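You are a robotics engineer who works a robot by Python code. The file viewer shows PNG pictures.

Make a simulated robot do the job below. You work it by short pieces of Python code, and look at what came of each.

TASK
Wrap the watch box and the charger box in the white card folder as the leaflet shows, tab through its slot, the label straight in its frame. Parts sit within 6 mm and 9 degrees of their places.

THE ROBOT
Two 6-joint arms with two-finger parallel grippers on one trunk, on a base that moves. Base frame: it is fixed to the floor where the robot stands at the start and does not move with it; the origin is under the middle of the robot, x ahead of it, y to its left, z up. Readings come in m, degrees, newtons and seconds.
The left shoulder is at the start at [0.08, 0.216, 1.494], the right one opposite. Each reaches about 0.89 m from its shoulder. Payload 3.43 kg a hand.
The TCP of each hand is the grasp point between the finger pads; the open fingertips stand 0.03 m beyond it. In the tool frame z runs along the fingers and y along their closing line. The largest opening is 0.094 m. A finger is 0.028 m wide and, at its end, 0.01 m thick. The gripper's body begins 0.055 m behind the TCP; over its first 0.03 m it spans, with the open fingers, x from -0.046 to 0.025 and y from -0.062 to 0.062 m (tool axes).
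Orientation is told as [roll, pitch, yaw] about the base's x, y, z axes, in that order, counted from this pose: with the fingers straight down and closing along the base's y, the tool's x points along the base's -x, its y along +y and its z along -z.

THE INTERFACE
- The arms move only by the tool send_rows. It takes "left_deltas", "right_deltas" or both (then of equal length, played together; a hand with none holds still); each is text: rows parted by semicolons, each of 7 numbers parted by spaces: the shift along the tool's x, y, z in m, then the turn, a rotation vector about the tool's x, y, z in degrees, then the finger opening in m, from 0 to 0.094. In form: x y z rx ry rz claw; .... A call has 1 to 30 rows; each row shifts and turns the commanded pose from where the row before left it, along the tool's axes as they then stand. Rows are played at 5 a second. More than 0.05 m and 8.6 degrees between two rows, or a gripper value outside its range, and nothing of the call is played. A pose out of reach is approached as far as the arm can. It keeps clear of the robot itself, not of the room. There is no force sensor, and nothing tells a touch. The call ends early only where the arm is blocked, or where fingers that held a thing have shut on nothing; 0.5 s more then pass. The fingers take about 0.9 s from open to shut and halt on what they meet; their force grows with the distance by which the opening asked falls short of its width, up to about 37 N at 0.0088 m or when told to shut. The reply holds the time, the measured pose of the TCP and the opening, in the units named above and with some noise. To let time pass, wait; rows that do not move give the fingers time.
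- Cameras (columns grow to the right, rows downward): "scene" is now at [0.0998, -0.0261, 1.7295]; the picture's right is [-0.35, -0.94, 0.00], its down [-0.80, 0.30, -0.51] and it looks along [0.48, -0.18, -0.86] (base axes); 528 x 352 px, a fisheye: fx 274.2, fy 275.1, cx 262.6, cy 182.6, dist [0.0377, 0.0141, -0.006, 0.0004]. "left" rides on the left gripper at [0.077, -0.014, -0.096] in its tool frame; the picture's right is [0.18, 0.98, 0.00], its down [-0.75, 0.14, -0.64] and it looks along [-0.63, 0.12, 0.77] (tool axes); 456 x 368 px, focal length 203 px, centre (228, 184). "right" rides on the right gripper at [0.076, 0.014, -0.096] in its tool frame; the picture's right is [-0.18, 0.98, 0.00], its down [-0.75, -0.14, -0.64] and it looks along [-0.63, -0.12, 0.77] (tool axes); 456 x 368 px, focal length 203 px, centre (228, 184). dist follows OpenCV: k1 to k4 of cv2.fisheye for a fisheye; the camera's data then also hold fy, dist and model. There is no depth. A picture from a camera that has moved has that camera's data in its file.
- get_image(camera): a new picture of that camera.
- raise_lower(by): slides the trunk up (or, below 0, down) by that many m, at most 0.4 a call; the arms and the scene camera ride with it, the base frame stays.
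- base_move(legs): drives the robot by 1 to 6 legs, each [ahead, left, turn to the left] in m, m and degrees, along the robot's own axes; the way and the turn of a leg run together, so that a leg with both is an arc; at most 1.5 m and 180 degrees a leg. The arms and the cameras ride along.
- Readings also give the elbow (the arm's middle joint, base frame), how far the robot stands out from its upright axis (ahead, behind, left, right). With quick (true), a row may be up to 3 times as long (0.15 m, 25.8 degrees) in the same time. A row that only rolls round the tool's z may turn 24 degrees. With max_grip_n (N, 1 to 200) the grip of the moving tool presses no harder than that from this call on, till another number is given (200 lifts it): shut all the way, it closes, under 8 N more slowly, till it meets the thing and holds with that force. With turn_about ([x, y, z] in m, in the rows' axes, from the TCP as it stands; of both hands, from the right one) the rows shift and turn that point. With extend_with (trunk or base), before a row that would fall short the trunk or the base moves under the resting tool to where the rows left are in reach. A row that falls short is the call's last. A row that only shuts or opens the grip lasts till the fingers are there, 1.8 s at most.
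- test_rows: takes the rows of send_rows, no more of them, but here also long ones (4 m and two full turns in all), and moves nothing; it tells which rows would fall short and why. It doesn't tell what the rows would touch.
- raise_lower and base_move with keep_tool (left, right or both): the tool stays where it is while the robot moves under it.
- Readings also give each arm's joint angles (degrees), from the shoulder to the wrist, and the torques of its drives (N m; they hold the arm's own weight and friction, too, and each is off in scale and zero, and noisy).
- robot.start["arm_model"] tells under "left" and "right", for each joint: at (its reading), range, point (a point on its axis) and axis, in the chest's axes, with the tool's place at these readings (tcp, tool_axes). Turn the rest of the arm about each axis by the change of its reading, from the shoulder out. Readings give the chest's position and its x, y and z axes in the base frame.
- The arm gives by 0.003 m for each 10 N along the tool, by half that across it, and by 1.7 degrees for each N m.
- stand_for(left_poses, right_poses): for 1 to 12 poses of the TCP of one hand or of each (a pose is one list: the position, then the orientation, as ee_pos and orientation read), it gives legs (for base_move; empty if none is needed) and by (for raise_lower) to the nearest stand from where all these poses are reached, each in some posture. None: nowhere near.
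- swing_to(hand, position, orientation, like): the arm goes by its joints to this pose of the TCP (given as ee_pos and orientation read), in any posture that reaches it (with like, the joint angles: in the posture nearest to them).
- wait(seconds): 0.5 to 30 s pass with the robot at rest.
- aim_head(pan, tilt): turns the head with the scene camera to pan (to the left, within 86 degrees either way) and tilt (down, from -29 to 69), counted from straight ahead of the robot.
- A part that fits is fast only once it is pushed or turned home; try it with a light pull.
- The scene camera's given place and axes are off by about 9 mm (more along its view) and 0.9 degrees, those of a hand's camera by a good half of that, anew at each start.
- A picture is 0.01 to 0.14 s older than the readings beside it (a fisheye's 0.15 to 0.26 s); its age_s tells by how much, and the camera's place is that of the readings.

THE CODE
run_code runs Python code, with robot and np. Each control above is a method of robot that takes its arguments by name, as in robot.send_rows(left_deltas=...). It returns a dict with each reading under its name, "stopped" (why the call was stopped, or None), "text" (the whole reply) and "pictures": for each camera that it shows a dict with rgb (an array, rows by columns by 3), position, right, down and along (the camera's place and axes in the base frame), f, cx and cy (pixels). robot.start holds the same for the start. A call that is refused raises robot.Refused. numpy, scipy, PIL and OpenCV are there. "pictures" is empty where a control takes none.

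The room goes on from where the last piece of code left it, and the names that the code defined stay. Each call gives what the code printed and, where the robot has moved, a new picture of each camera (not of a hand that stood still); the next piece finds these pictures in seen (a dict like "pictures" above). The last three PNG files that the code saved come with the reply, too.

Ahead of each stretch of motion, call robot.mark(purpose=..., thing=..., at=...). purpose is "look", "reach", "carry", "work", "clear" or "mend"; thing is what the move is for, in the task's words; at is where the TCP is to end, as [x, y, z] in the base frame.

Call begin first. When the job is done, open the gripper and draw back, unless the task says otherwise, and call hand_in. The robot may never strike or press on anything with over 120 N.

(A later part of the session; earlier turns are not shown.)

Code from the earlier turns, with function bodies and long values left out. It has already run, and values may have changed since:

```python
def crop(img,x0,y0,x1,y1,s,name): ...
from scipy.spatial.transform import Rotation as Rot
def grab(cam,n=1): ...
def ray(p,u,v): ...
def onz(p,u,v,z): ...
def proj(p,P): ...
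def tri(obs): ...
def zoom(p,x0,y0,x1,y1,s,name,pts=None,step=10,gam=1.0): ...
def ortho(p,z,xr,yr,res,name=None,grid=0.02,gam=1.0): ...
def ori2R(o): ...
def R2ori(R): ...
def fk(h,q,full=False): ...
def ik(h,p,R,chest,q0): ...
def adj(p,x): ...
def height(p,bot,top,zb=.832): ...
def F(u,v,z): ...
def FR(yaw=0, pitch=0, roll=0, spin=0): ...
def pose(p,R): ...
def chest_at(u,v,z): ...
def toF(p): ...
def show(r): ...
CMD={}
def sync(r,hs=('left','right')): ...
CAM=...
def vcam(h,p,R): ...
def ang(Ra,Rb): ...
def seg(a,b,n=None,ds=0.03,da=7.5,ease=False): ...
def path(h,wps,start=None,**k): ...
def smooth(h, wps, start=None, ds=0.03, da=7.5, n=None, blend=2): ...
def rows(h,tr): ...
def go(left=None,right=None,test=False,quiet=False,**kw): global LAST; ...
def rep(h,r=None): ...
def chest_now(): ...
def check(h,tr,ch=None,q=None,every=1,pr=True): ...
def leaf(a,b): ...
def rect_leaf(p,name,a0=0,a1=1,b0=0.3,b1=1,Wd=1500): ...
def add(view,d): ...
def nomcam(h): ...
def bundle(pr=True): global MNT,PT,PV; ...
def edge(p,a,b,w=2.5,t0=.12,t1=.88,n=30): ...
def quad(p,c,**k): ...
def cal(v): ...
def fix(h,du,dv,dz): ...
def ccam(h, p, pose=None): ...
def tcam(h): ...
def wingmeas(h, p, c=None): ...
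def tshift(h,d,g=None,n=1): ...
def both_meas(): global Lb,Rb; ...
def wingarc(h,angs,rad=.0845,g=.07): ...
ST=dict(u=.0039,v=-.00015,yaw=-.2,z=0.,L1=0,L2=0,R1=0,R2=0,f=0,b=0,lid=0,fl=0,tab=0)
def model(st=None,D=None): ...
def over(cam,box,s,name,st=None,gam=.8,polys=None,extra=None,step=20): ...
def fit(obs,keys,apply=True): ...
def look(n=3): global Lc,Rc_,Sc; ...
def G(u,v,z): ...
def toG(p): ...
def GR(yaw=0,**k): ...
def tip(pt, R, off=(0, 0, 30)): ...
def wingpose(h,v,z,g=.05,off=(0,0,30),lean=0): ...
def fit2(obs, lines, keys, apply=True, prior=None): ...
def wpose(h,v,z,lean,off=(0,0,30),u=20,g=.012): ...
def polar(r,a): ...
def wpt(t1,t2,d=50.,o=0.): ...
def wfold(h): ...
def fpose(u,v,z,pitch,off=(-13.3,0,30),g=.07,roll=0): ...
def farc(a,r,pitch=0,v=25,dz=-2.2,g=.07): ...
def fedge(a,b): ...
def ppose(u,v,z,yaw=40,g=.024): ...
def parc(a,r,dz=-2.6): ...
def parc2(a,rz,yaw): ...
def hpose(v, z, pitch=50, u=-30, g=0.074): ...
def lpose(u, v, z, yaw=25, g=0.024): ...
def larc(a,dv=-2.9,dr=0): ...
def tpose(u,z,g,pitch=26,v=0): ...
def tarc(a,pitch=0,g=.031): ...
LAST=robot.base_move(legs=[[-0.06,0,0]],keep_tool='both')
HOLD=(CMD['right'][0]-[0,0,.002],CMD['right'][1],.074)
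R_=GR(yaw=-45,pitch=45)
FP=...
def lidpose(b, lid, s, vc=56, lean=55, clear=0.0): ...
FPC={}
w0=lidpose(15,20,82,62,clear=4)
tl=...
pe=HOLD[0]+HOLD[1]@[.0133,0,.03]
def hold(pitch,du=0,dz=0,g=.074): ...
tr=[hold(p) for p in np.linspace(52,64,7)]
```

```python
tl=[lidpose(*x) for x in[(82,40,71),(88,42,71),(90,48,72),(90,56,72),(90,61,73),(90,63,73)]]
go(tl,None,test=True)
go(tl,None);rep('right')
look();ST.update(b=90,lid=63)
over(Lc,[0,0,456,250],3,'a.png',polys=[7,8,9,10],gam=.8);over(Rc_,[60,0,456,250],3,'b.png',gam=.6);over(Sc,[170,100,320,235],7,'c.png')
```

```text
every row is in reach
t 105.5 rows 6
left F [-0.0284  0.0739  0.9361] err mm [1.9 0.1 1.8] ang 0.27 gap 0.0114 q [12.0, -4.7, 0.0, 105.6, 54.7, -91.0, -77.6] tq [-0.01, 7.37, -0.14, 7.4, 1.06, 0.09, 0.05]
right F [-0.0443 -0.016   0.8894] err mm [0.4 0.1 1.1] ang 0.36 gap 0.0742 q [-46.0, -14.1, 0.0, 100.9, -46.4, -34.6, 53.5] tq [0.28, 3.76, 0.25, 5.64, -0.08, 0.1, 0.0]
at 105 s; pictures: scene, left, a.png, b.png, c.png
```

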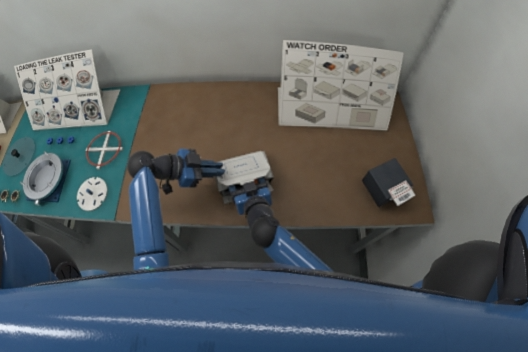

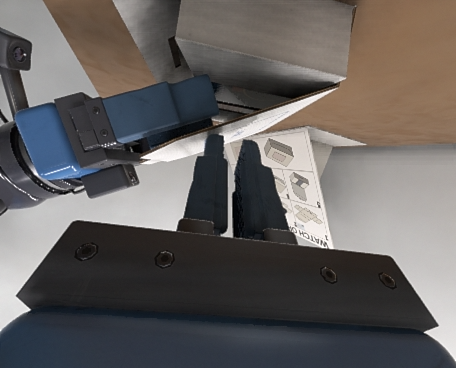

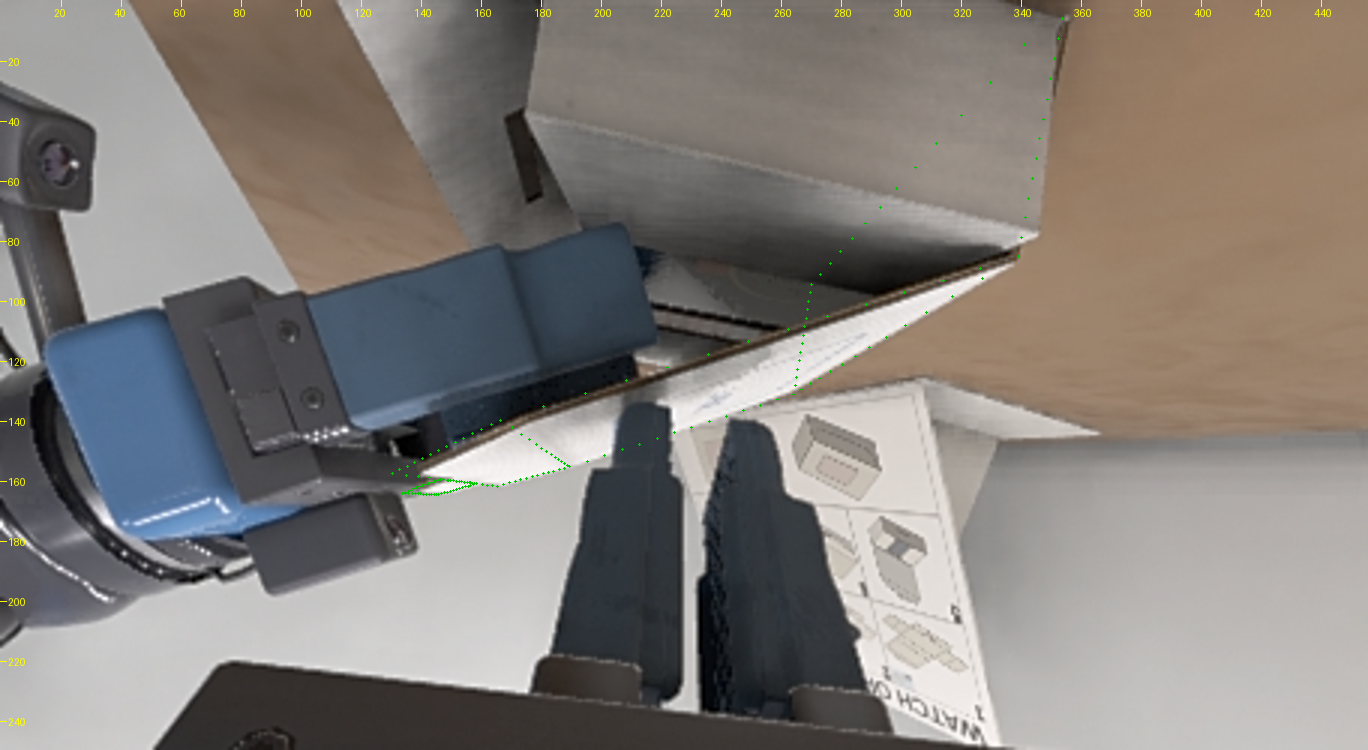

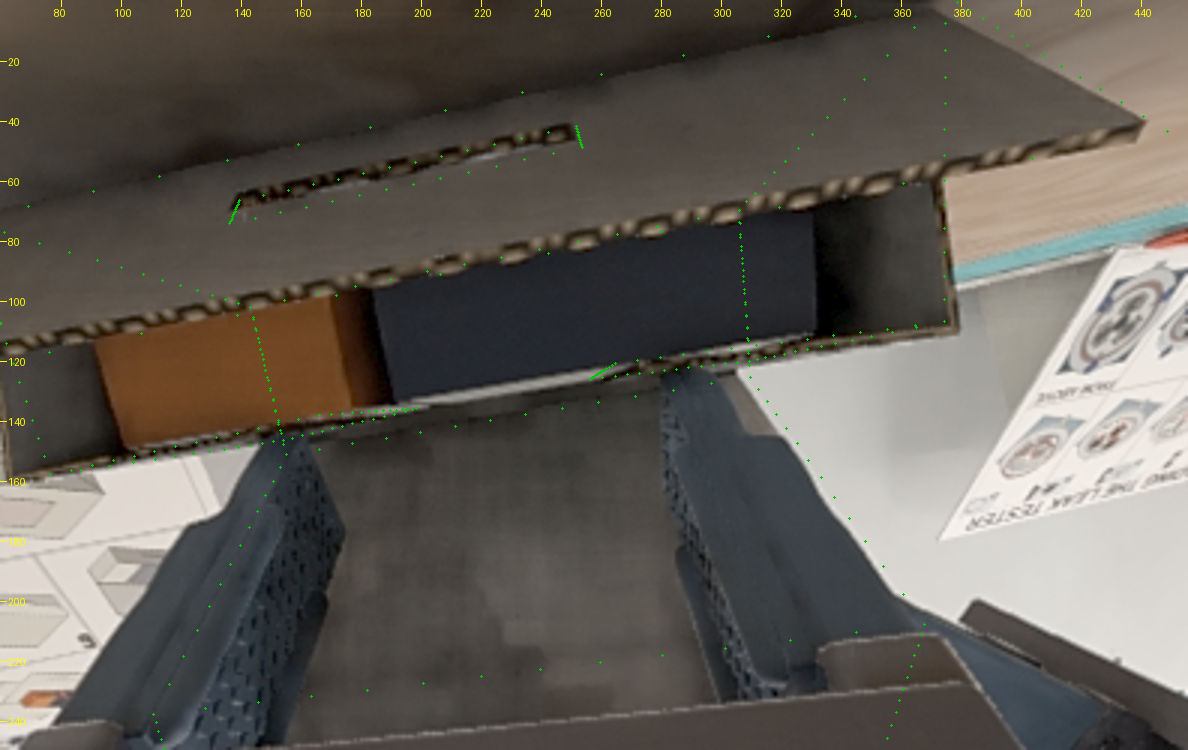

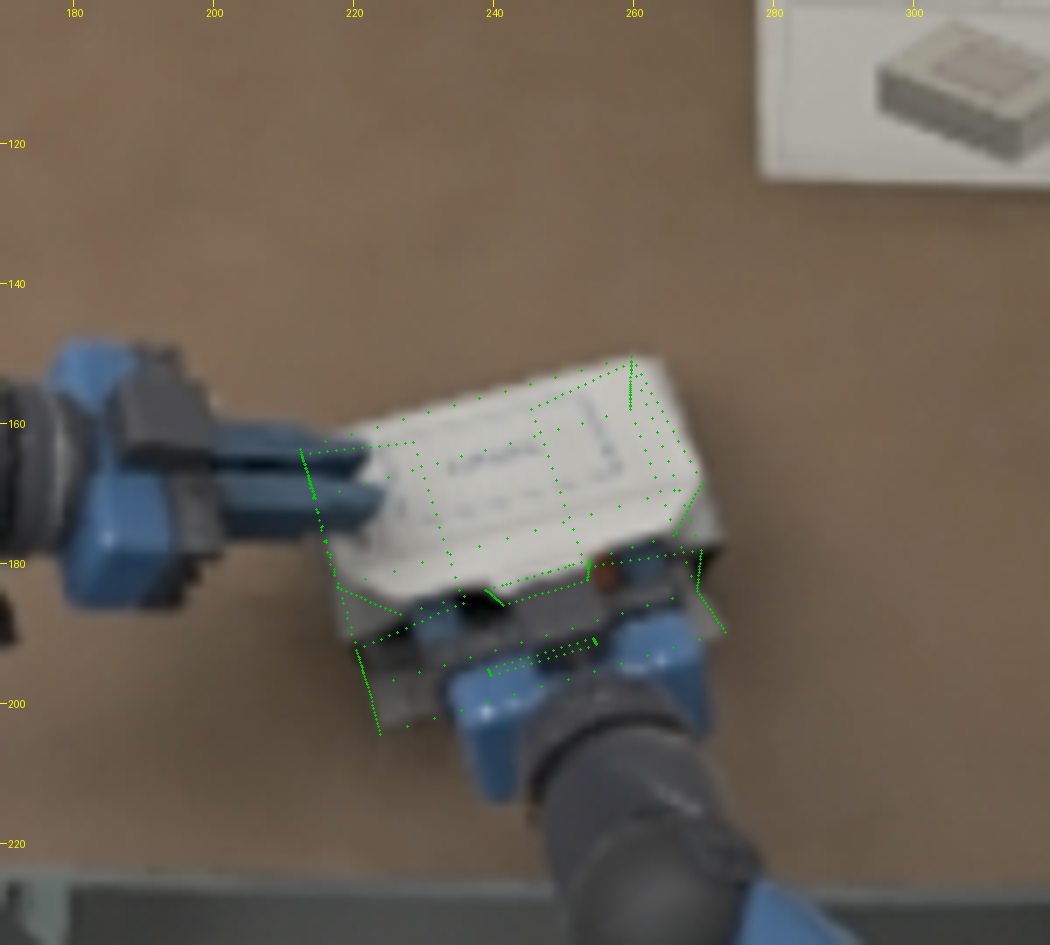

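```python
e0=toG(CMD['right'][0]+CMD['right'][1]@[-.0133,0,.03]);print(e0)
g=.074
tr=[hold(64,-1.5,3),hold(64,-10,7),hold(64,-24,9),fpose(-62,0,72,62,g=g),fpose(-82,0,65,59,g=g),fpose(-93,0,52,56,g=g),fpose(-93,0,35,54,g=g),fpose(-90,0,24.5,53,g=g)]
tl=[lidpose(90,a,s) for a,s in[(63,73),(63,73),(63,73),(65,73),(69,73),(73,73.5),(76,74),(78,74)]]
check('right',tr);go(tl,tr,test=True)
robot.mark(purpose='reach',thing='front wall of the card folder',at=tr[-1][0].tolist())
go(tl,tr)
look();ST.update(b=90,lid=78,L2=86,R2=86,L1=87,R1=87)
over(Lc,[0,0,456,250],3,'a.png',gam=.8);over(Rc_,[0,0,456,250],3,'b.png',gam=.6);over(Sc,[170,100,320,235],7,'c.png')
```

```text
[-16.9425   0.1337  66.1149]
right n 8 maxerr 0.0 at 3 min [-54. -22.   0. 101. -48. -46.  53.] max [-46. -14.   0. 110. -40. -35.  56.] step 4.0
every row is in reach
t 107.6 rows 8
left F [-0.041   0.0717  0.9171] err mm [0.8 1.7 1.5] ang 0.24 gap 0.0114 q [11.9, -6.7, 0.0, 104.1, 54.7, -89.0, -80.3] tq [0.48, 6.76, -0.34, 7.51, 0.95, 0.1, 0.08]
right F [-0.1131 -0.0402  0.8533] err mm [ 0.2 -1.4  0.4] ang 0.31 gap 0.0742 q [-52.6, -20.6, 0.0, 105.5, -39.8, -44.8, 52.9] tq [0.64, 2.41, 0.35, 6.92, -0.35, 0.43, 0.07]
at 108 s; pictures: scene, right, left, a.png, b.png, c.png
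```

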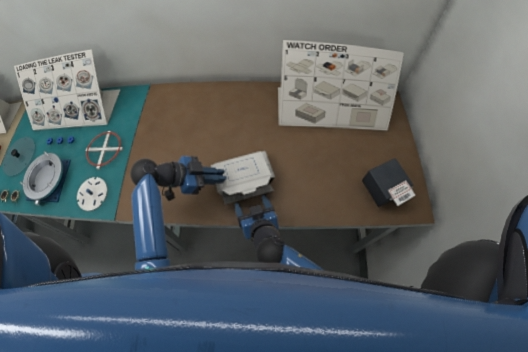

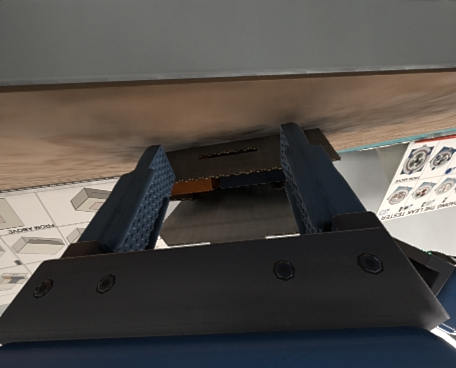

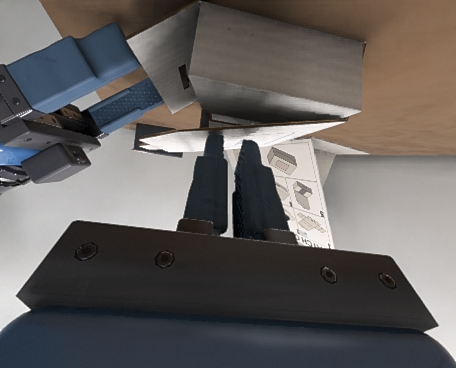

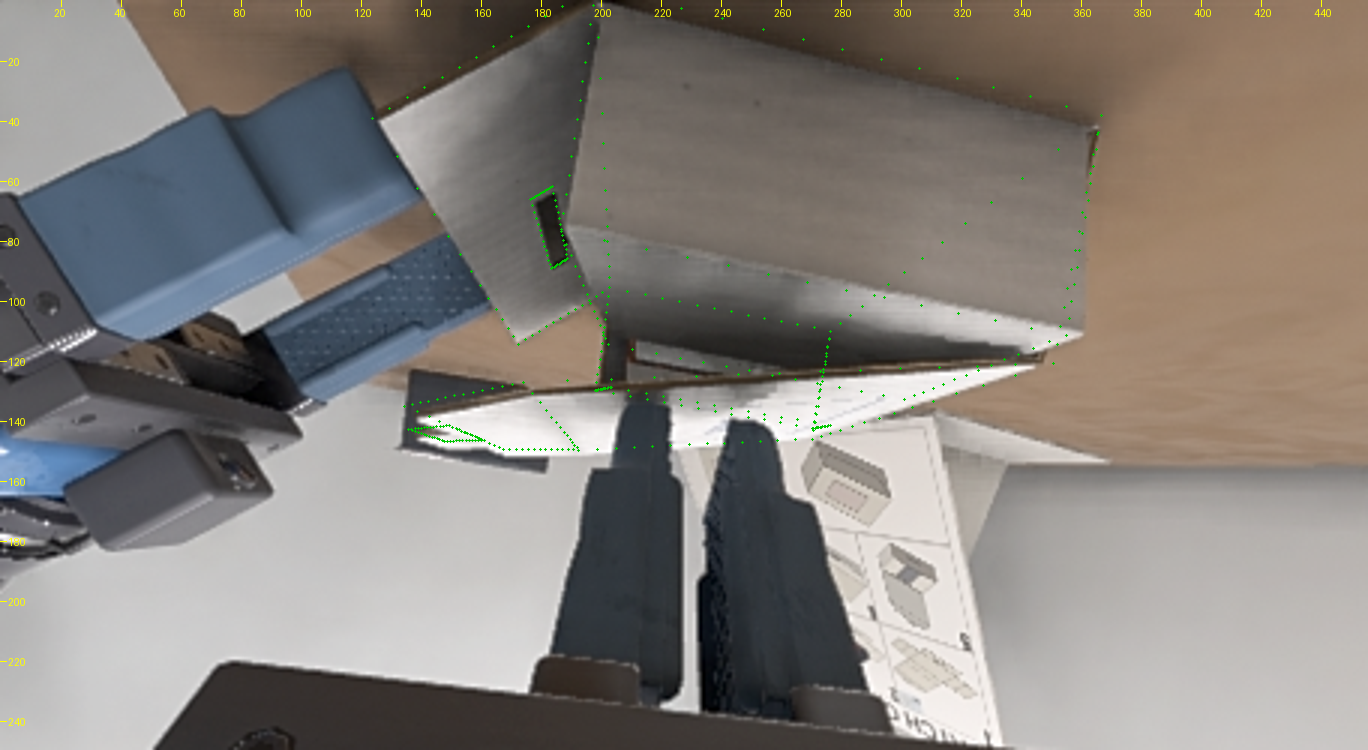

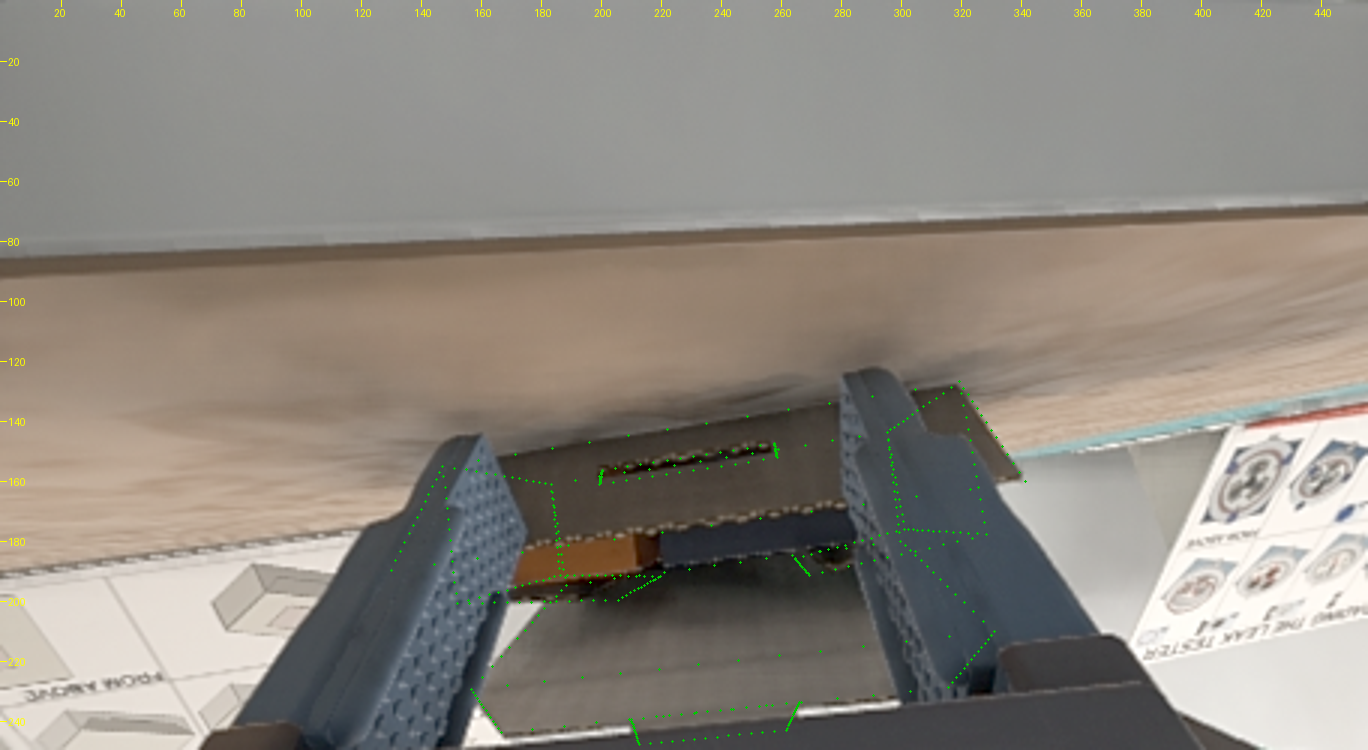

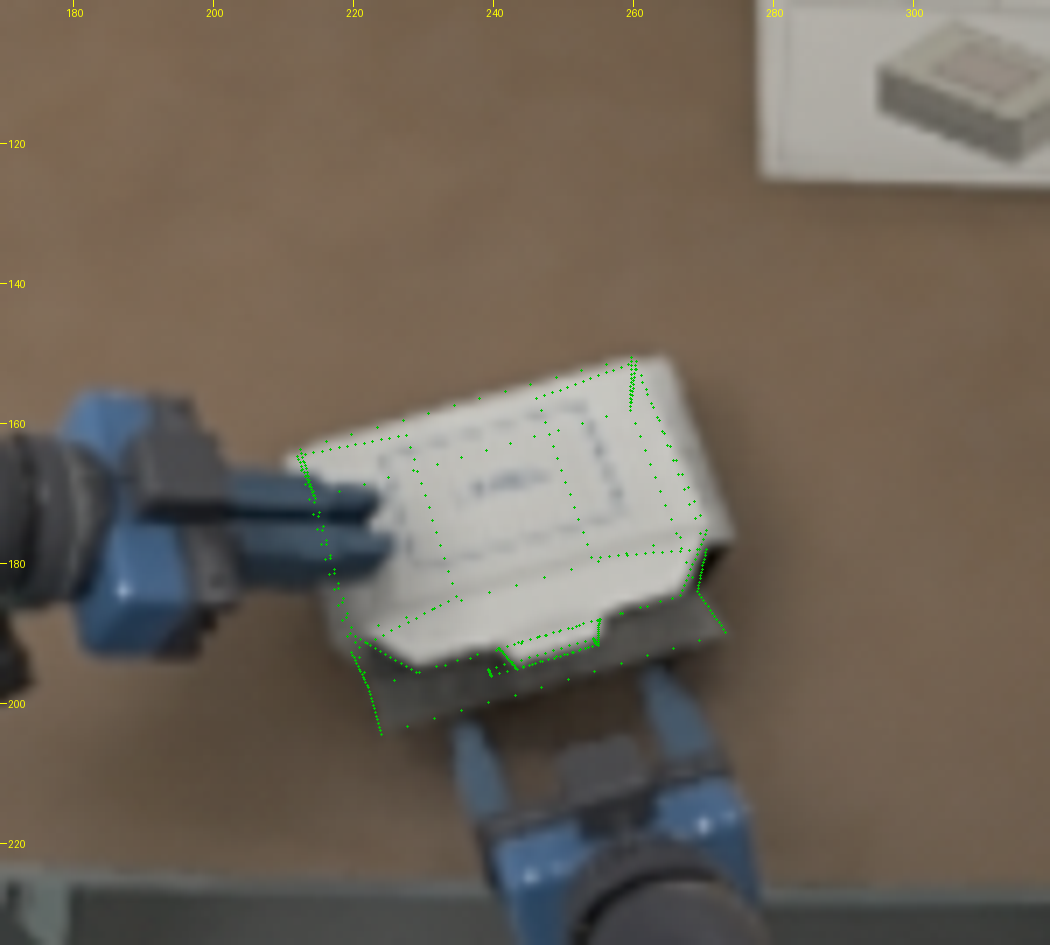

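```python
def wallpt(a,r_): return -49.7-r_*np.cos(np.radians(a))-.9*np.sin(np.radians(a)),-.9+r_*np.sin(np.radians(a))-.9*np.cos(np.radians(a))
def fw(a,r_,pitch): u,z=wallpt(a,r_);return fpose(u,0,z,pitch,g=g)
tr=[fw(*x) for x in[(41,40,53),(50,39,55),(60,37.5,57),(70,36,59),(80,35,61),(88,34,62),(90,34,62)]]
tl=[lidpose(90,a,74) for a in(78,79,80,81,82,83,84,86,88)]
check('right',tr);go(tl,tr,test=True)
robot.mark(purpose='work',thing='front wall and lid of the card folder',at=tr[-1][0].tolist())
go(tl,tr)
look();ST.update(b=90,lid=87,f=90,L1=80,R1=78,L2=93,R2=95)
over(Lc,[60,0,400,200],4,'a.png',gam=.8,polys=[0,5,7,8,9,10]);over(Rc_,[0,50,456,250],3,'b.png',gam=.6);over(Sc,[170,100,320,235],7,'c.png')
```

```text
right n 7 maxerr 0.0 at 4 min [-51. -20.   0.  98. -53. -44.  51.] max [-50. -17.   0. 105. -39. -35.  63.] step 4.0
every row is in reach
t 109.8 rows 9
left F [-0.0457  0.0704  0.9024] err mm [0.  1.8 1.3] ang 0.24 gap 0.0114 q [11.7, -7.4, 0.0, 102.2, 54.7, -87.3, -82.4] tq [0.34, 5.66, -0.26, 7.44, 0.95, 0.2, 0.0]
right F [-0.077  -0.0271  0.8563] err mm [-0.4 -0.5 -0.1] ang 0.26 gap 0.0742 q [-49.6, -17.2, 0.0, 98.6, -52.5, -35.1, 62.4] tq [0.44, 5.58, 0.16, 7.53, -0.56, 0.4, 0.08]
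at 110 s; pictures: scene, right, left, a.png, b.png, c.png
```

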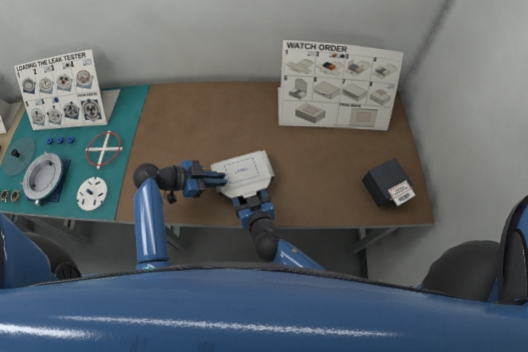

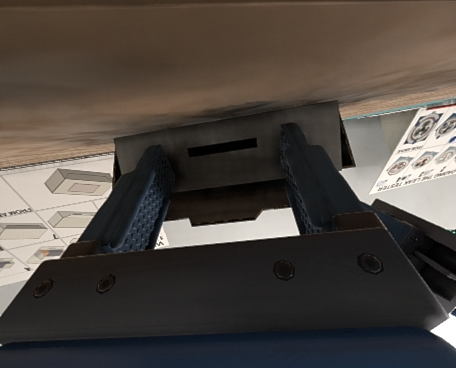

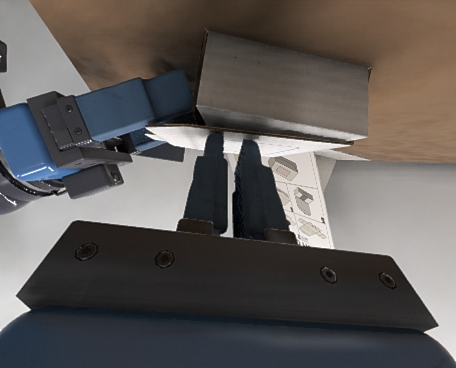

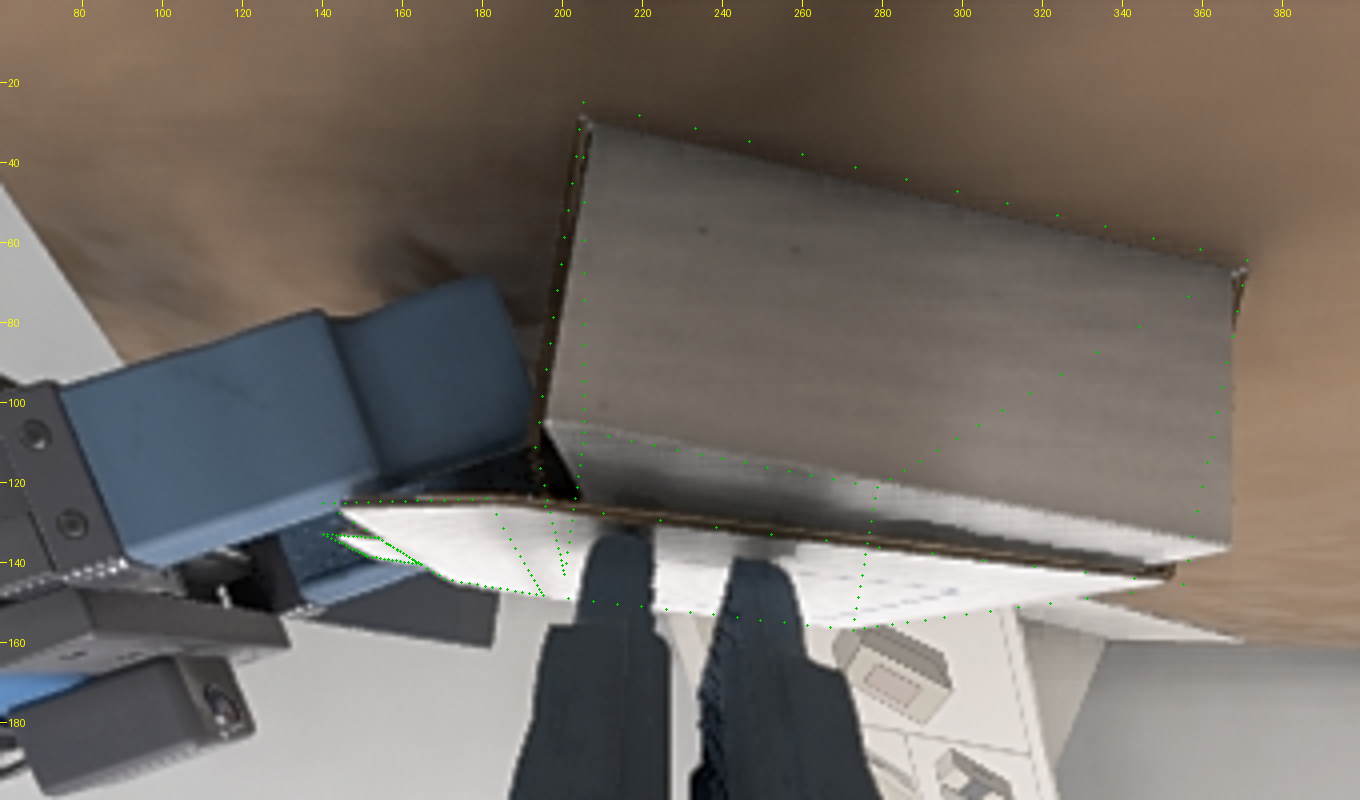

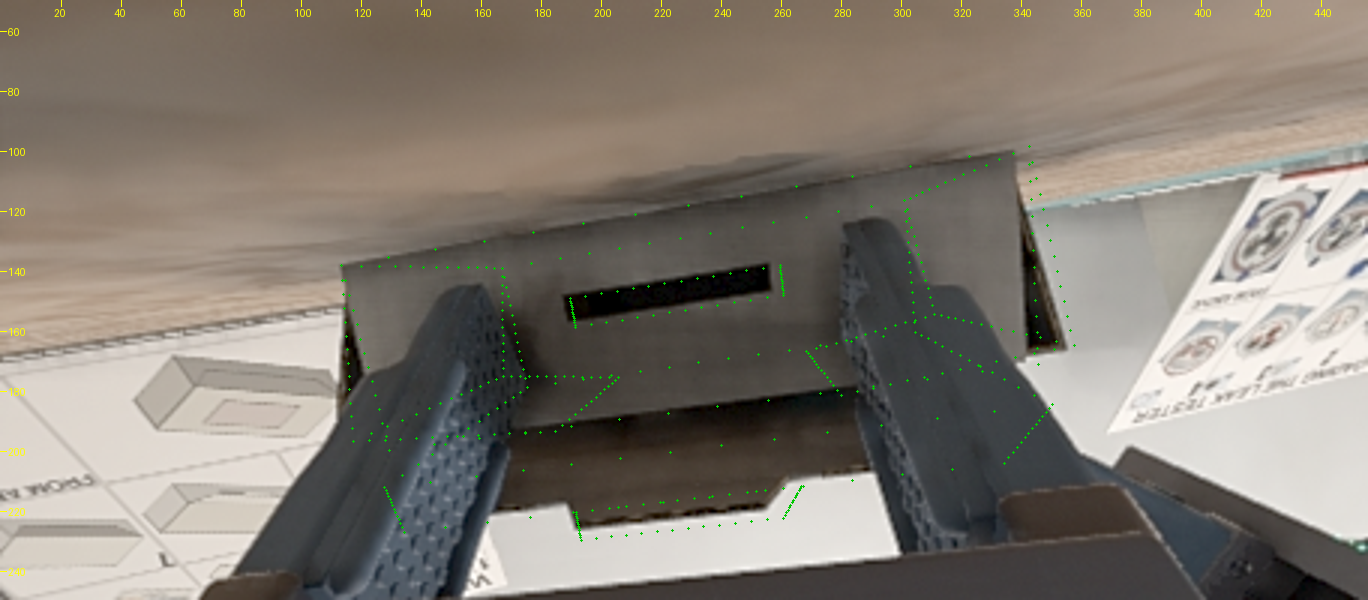

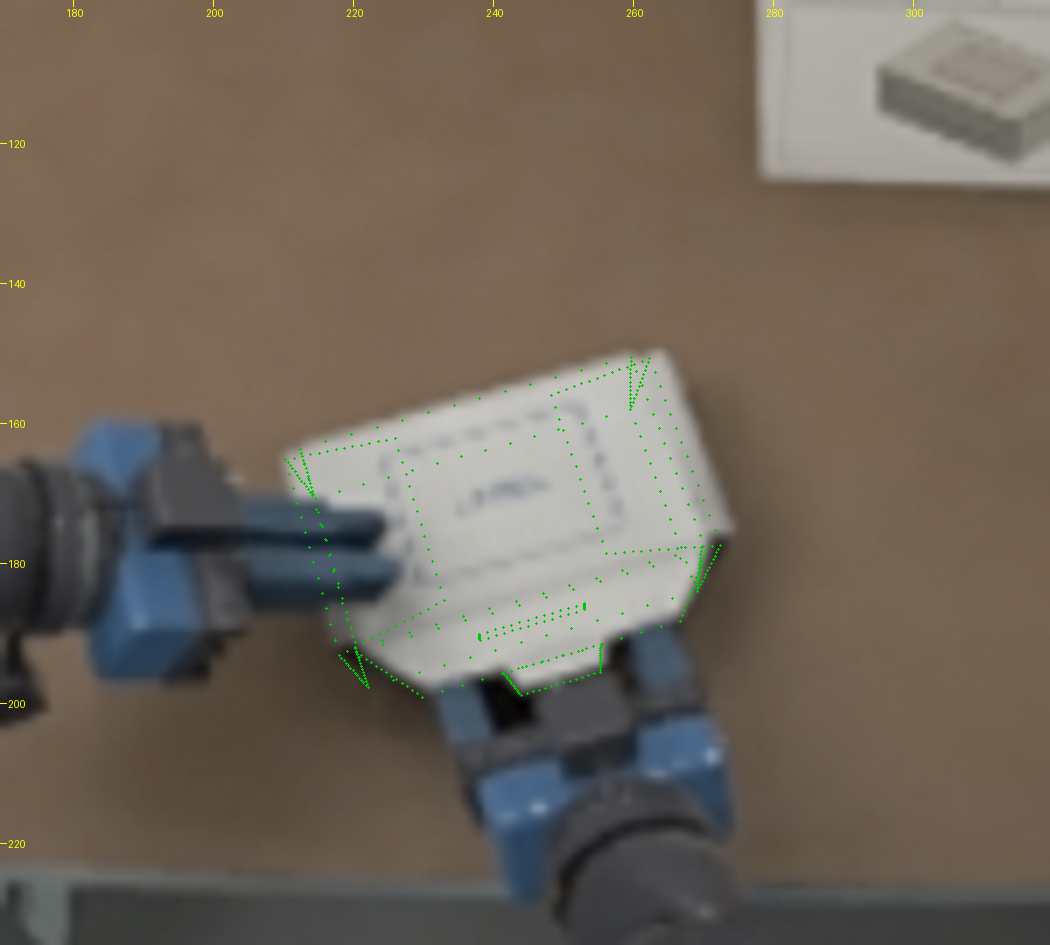

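```python
print(toF(Rc_['position']))
LP=CMD['left']
def lmove(du=0,dz=0,dv=0): return (LP[0]+G(du,dv,dz)-G(0,0,0),LP[1],LP[2])
go([lmove(1,-4),lmove(1.5,-8),lmove(1.5,-11)],[fw(90,32,62),fw(90,31,62)])
look();ST.update(lid=90)
over(Lc,[60,0,400,200],4,'a.png',gam=.6,polys=[]);over(Rc_,[100,80,380,250],5,'b.png',gam=.6,polys=[])
```

```text
[-0.183  -0.0453  0.837 ]
t 110.6 rows 3
left F [-0.0448  0.0703  0.8958] err mm [-0.5  1.2  5.7] ang 0.8 gap 0.0114 q [12.0, -7.0, 0.0, 100.4, 55.3, -86.6, -84.0] tq [1.31, 2.73, -0.17, 3.52, -1.28, 0.01, 0.05]
right F [-0.0783 -0.028   0.8527] err mm [-1.6 -1.4 -0.7] ang 0.18 gap 0.0742 q [-49.6, -17.1, 0.0, 97.7, -53.3, -34.6, 63.5] tq [0.97, 6.01, 0.13, 7.13, -0.58, 0.39, 0.05]
at 111 s; pictures: scene, right, left, a.png, b.png
```

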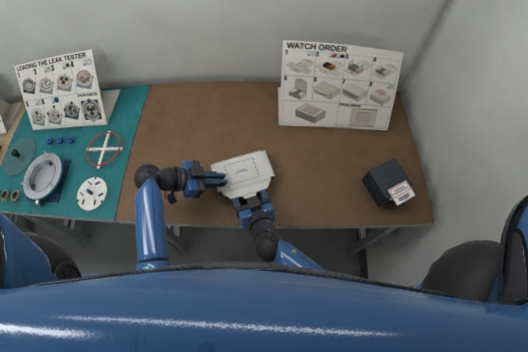

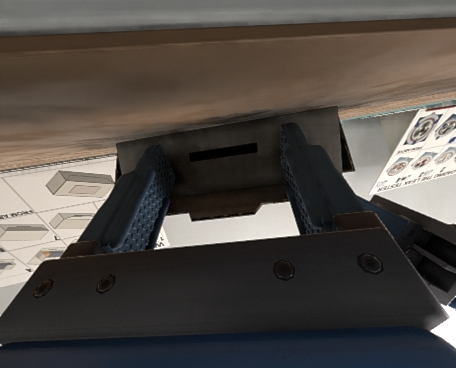

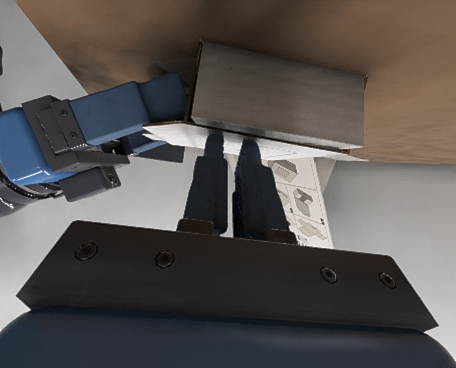

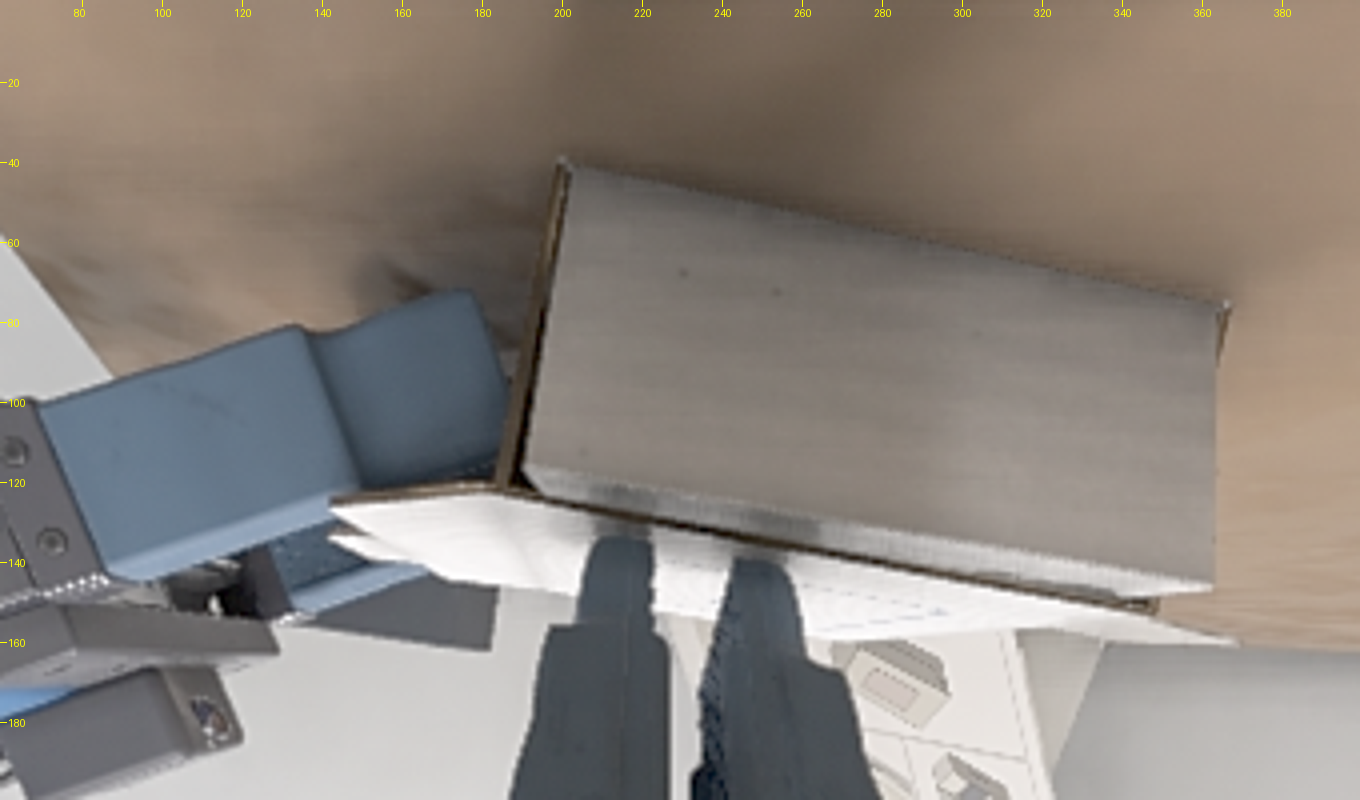

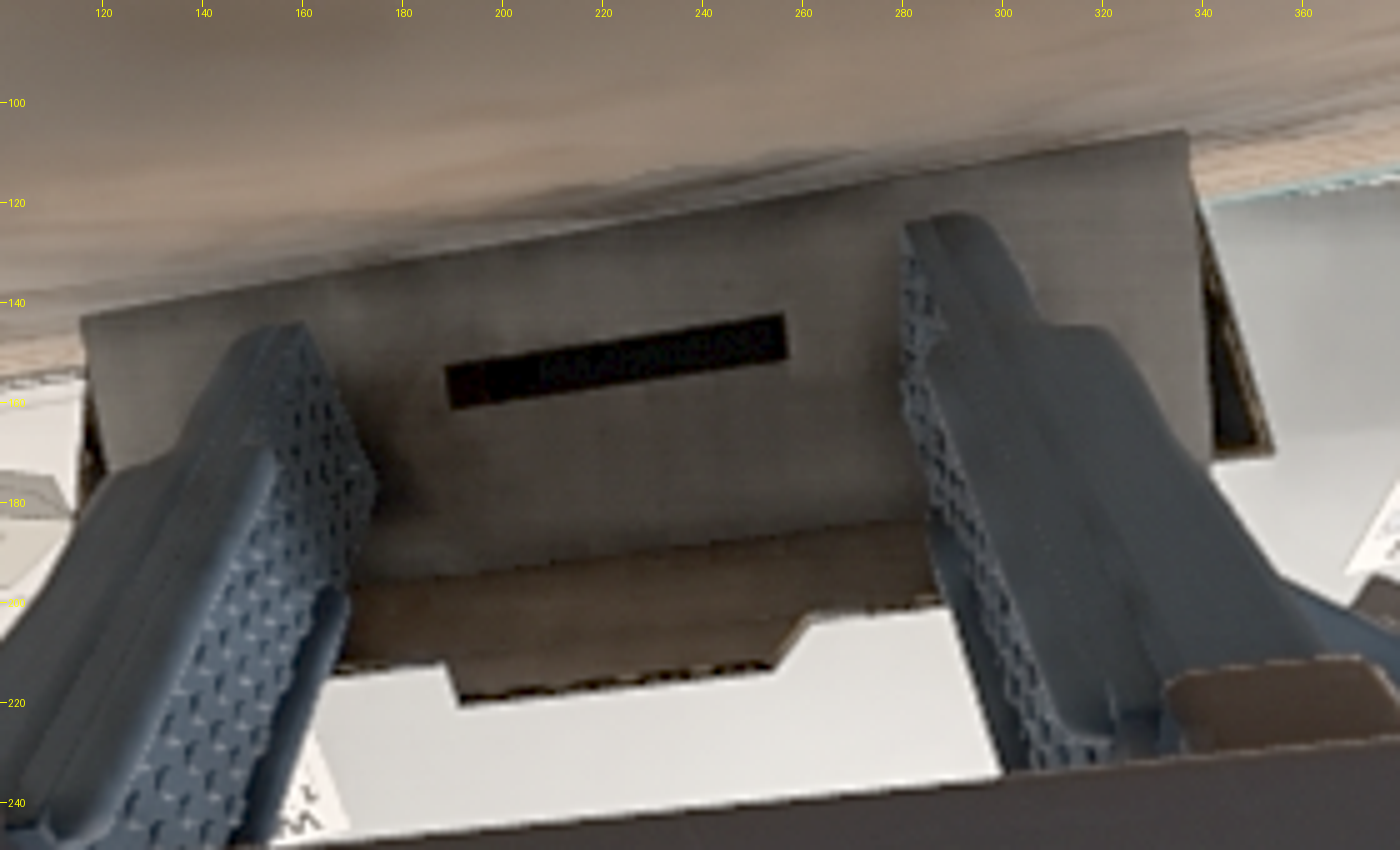

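```python
def onG(cam,x,y,axis,val):
    o=toG(cam['position']);d=toG(cam['position']+ray(cam,x,y))-o;return o+d*(val-o[axis])/d[axis]
def onv(x,y,v=77.7,cam=None): return onG(cam or Lc,x,y,1,v)[[0,2]].round(1)
for k,p in{'front hinge':(200.2,40),'front top':(185.3,121),'back hinge':(365.5,76),'lid hinge':(347.5,150.7),'H':(179,120.2)}.items(): print(k,onv(*p))
print('flapeL',onv(141.5,124.5,56.5),'tab1L',onv(140.5,133.5,17.2))
for cam in(Rc_,ccam('right',Rc_,CMD['right'])):
  for k,p in{'bFR':(115.3,143),'bFL':(336.7,105.3),'slot0R':(188,152.7),'slot0L':(256.3,142),'slot1R':(189.5,161.5),'slot1L':(257.3,151.3),'top':(225,189.5),'fwL':(342,172)}.items(): print(k,onG(cam,*p,0,-50.6).round(1))
  print('tab',[onG(cam,*p,1,v).round(1) for p,v in[((191.3,220.7),-19),((254.7,213),15.4)]])
print('side walls',onG(Rc_,354.5,170,0,-48.5),onG(Rc_,114.5,181,0,-48.5))
print(toG(CMD['right'][0]+CMD['right'][1]@[-.0133,0,.03]),toG(CMD['left'][0]+CMD['left'][1]@[.0133,-.011,.03]))
```

```text
front hinge [-48.    1.1]
front top [-50.3  45.2]
back hinge [51.7  0.8]
lid hinge [49.4 46.3]
H [-53.8  45.4]
flapeL [-80.3  48.1] tab1L [-92.9  50. ]
bFR [-50.6 -76.6  -0.2]
bFL [-50.6  75.6  -0. ]
slot0R [-50.6 -24.9  14.7]
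slot0L [-50.6  23.1  14.7]
slot1R [-50.6 -25.1  20.9]
slot1L [-50.6  23.   21. ]
top [-50.6  -3.2  44.5]
fwL [-50.6  77.   43. ]
tab [array([-88.9, -19. ,  50.8]), array([-33.3,  15.4,  71.2])]
bFR [-50.6 -76.   -0.2]
bFL [-50.6  75.4   0.5]
slot0R [-50.6 -24.6  14.7]
slot0L [-50.6  23.2  14.9]
slot1R [-50.6 -24.7  20.9]
slot1L [-50.6  23.1  21.2]
top [-50.6  -3.   44.5]
fwL [-50.6  76.6  43.2]
tab [array([-87.7, -19. ,  51.1]), array([-38. ,  15.4,  69.3])]
side walls [-48.5     85.8884  43.2533] [-48.5    -86.5394  27.112 ]
[-50.6  -0.   30.1] [-33.3132  63.628   40.9487]
at 111 s; pictures: none, as the robot has not moved
```

```python
def quick():
    global Lc,Rc_
    Lc=adj(grab('left',1),MNT['left']);Rc_=adj(grab('right',1),MNT['right'])
g=.022
tr=[fpose(-56,0,29.5,61,g=.074),fpose(-72,-.5,28,58,g=g),fpose(-90,-1,29,55,g=g),fpose(-101,-1,36,55,g=g),fpose(-101,-1,47,55,g=g),fpose(-98,-1,49,55,g=g)]
go(None,tr,test=True)
robot.mark(purpose='reach',thing='tab of the card folder',at=tr[-1][0].tolist())
go([lmove(1.5,-12.5)],tr);quick()
over(Lc,[80,20,280,170],6,'a.png',gam=.6,polys=[],step=10);over(Rc_,[100,80,380,250],5,'b.png',gam=.6,polys=[])
```

```text
every row is in reach
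t 112.3 rows 6
left F [-0.0443  0.0705  0.8956] err mm [-0.   1.4  7. ] ang 1.12 gap 0.0114 q [12.1, -7.0, 0.0, 100.2, 55.5, -86.5, -84.2] tq [0.54, 1.39, -0.3, 2.91, -1.73, -0.2, 0.12]
right F [-0.1205 -0.0435  0.8774] err mm [ 0.3 -1.1  1.1] ang 0.14 gap 0.0444 q [-54.0, -22.9, 0.0, 110.2, -41.3, -46.0, 53.7] tq [0.79, 3.17, 0.28, 6.66, -0.38, 0.59, 0.04]
at 113 s; pictures: scene, right, a.png, b.png
```

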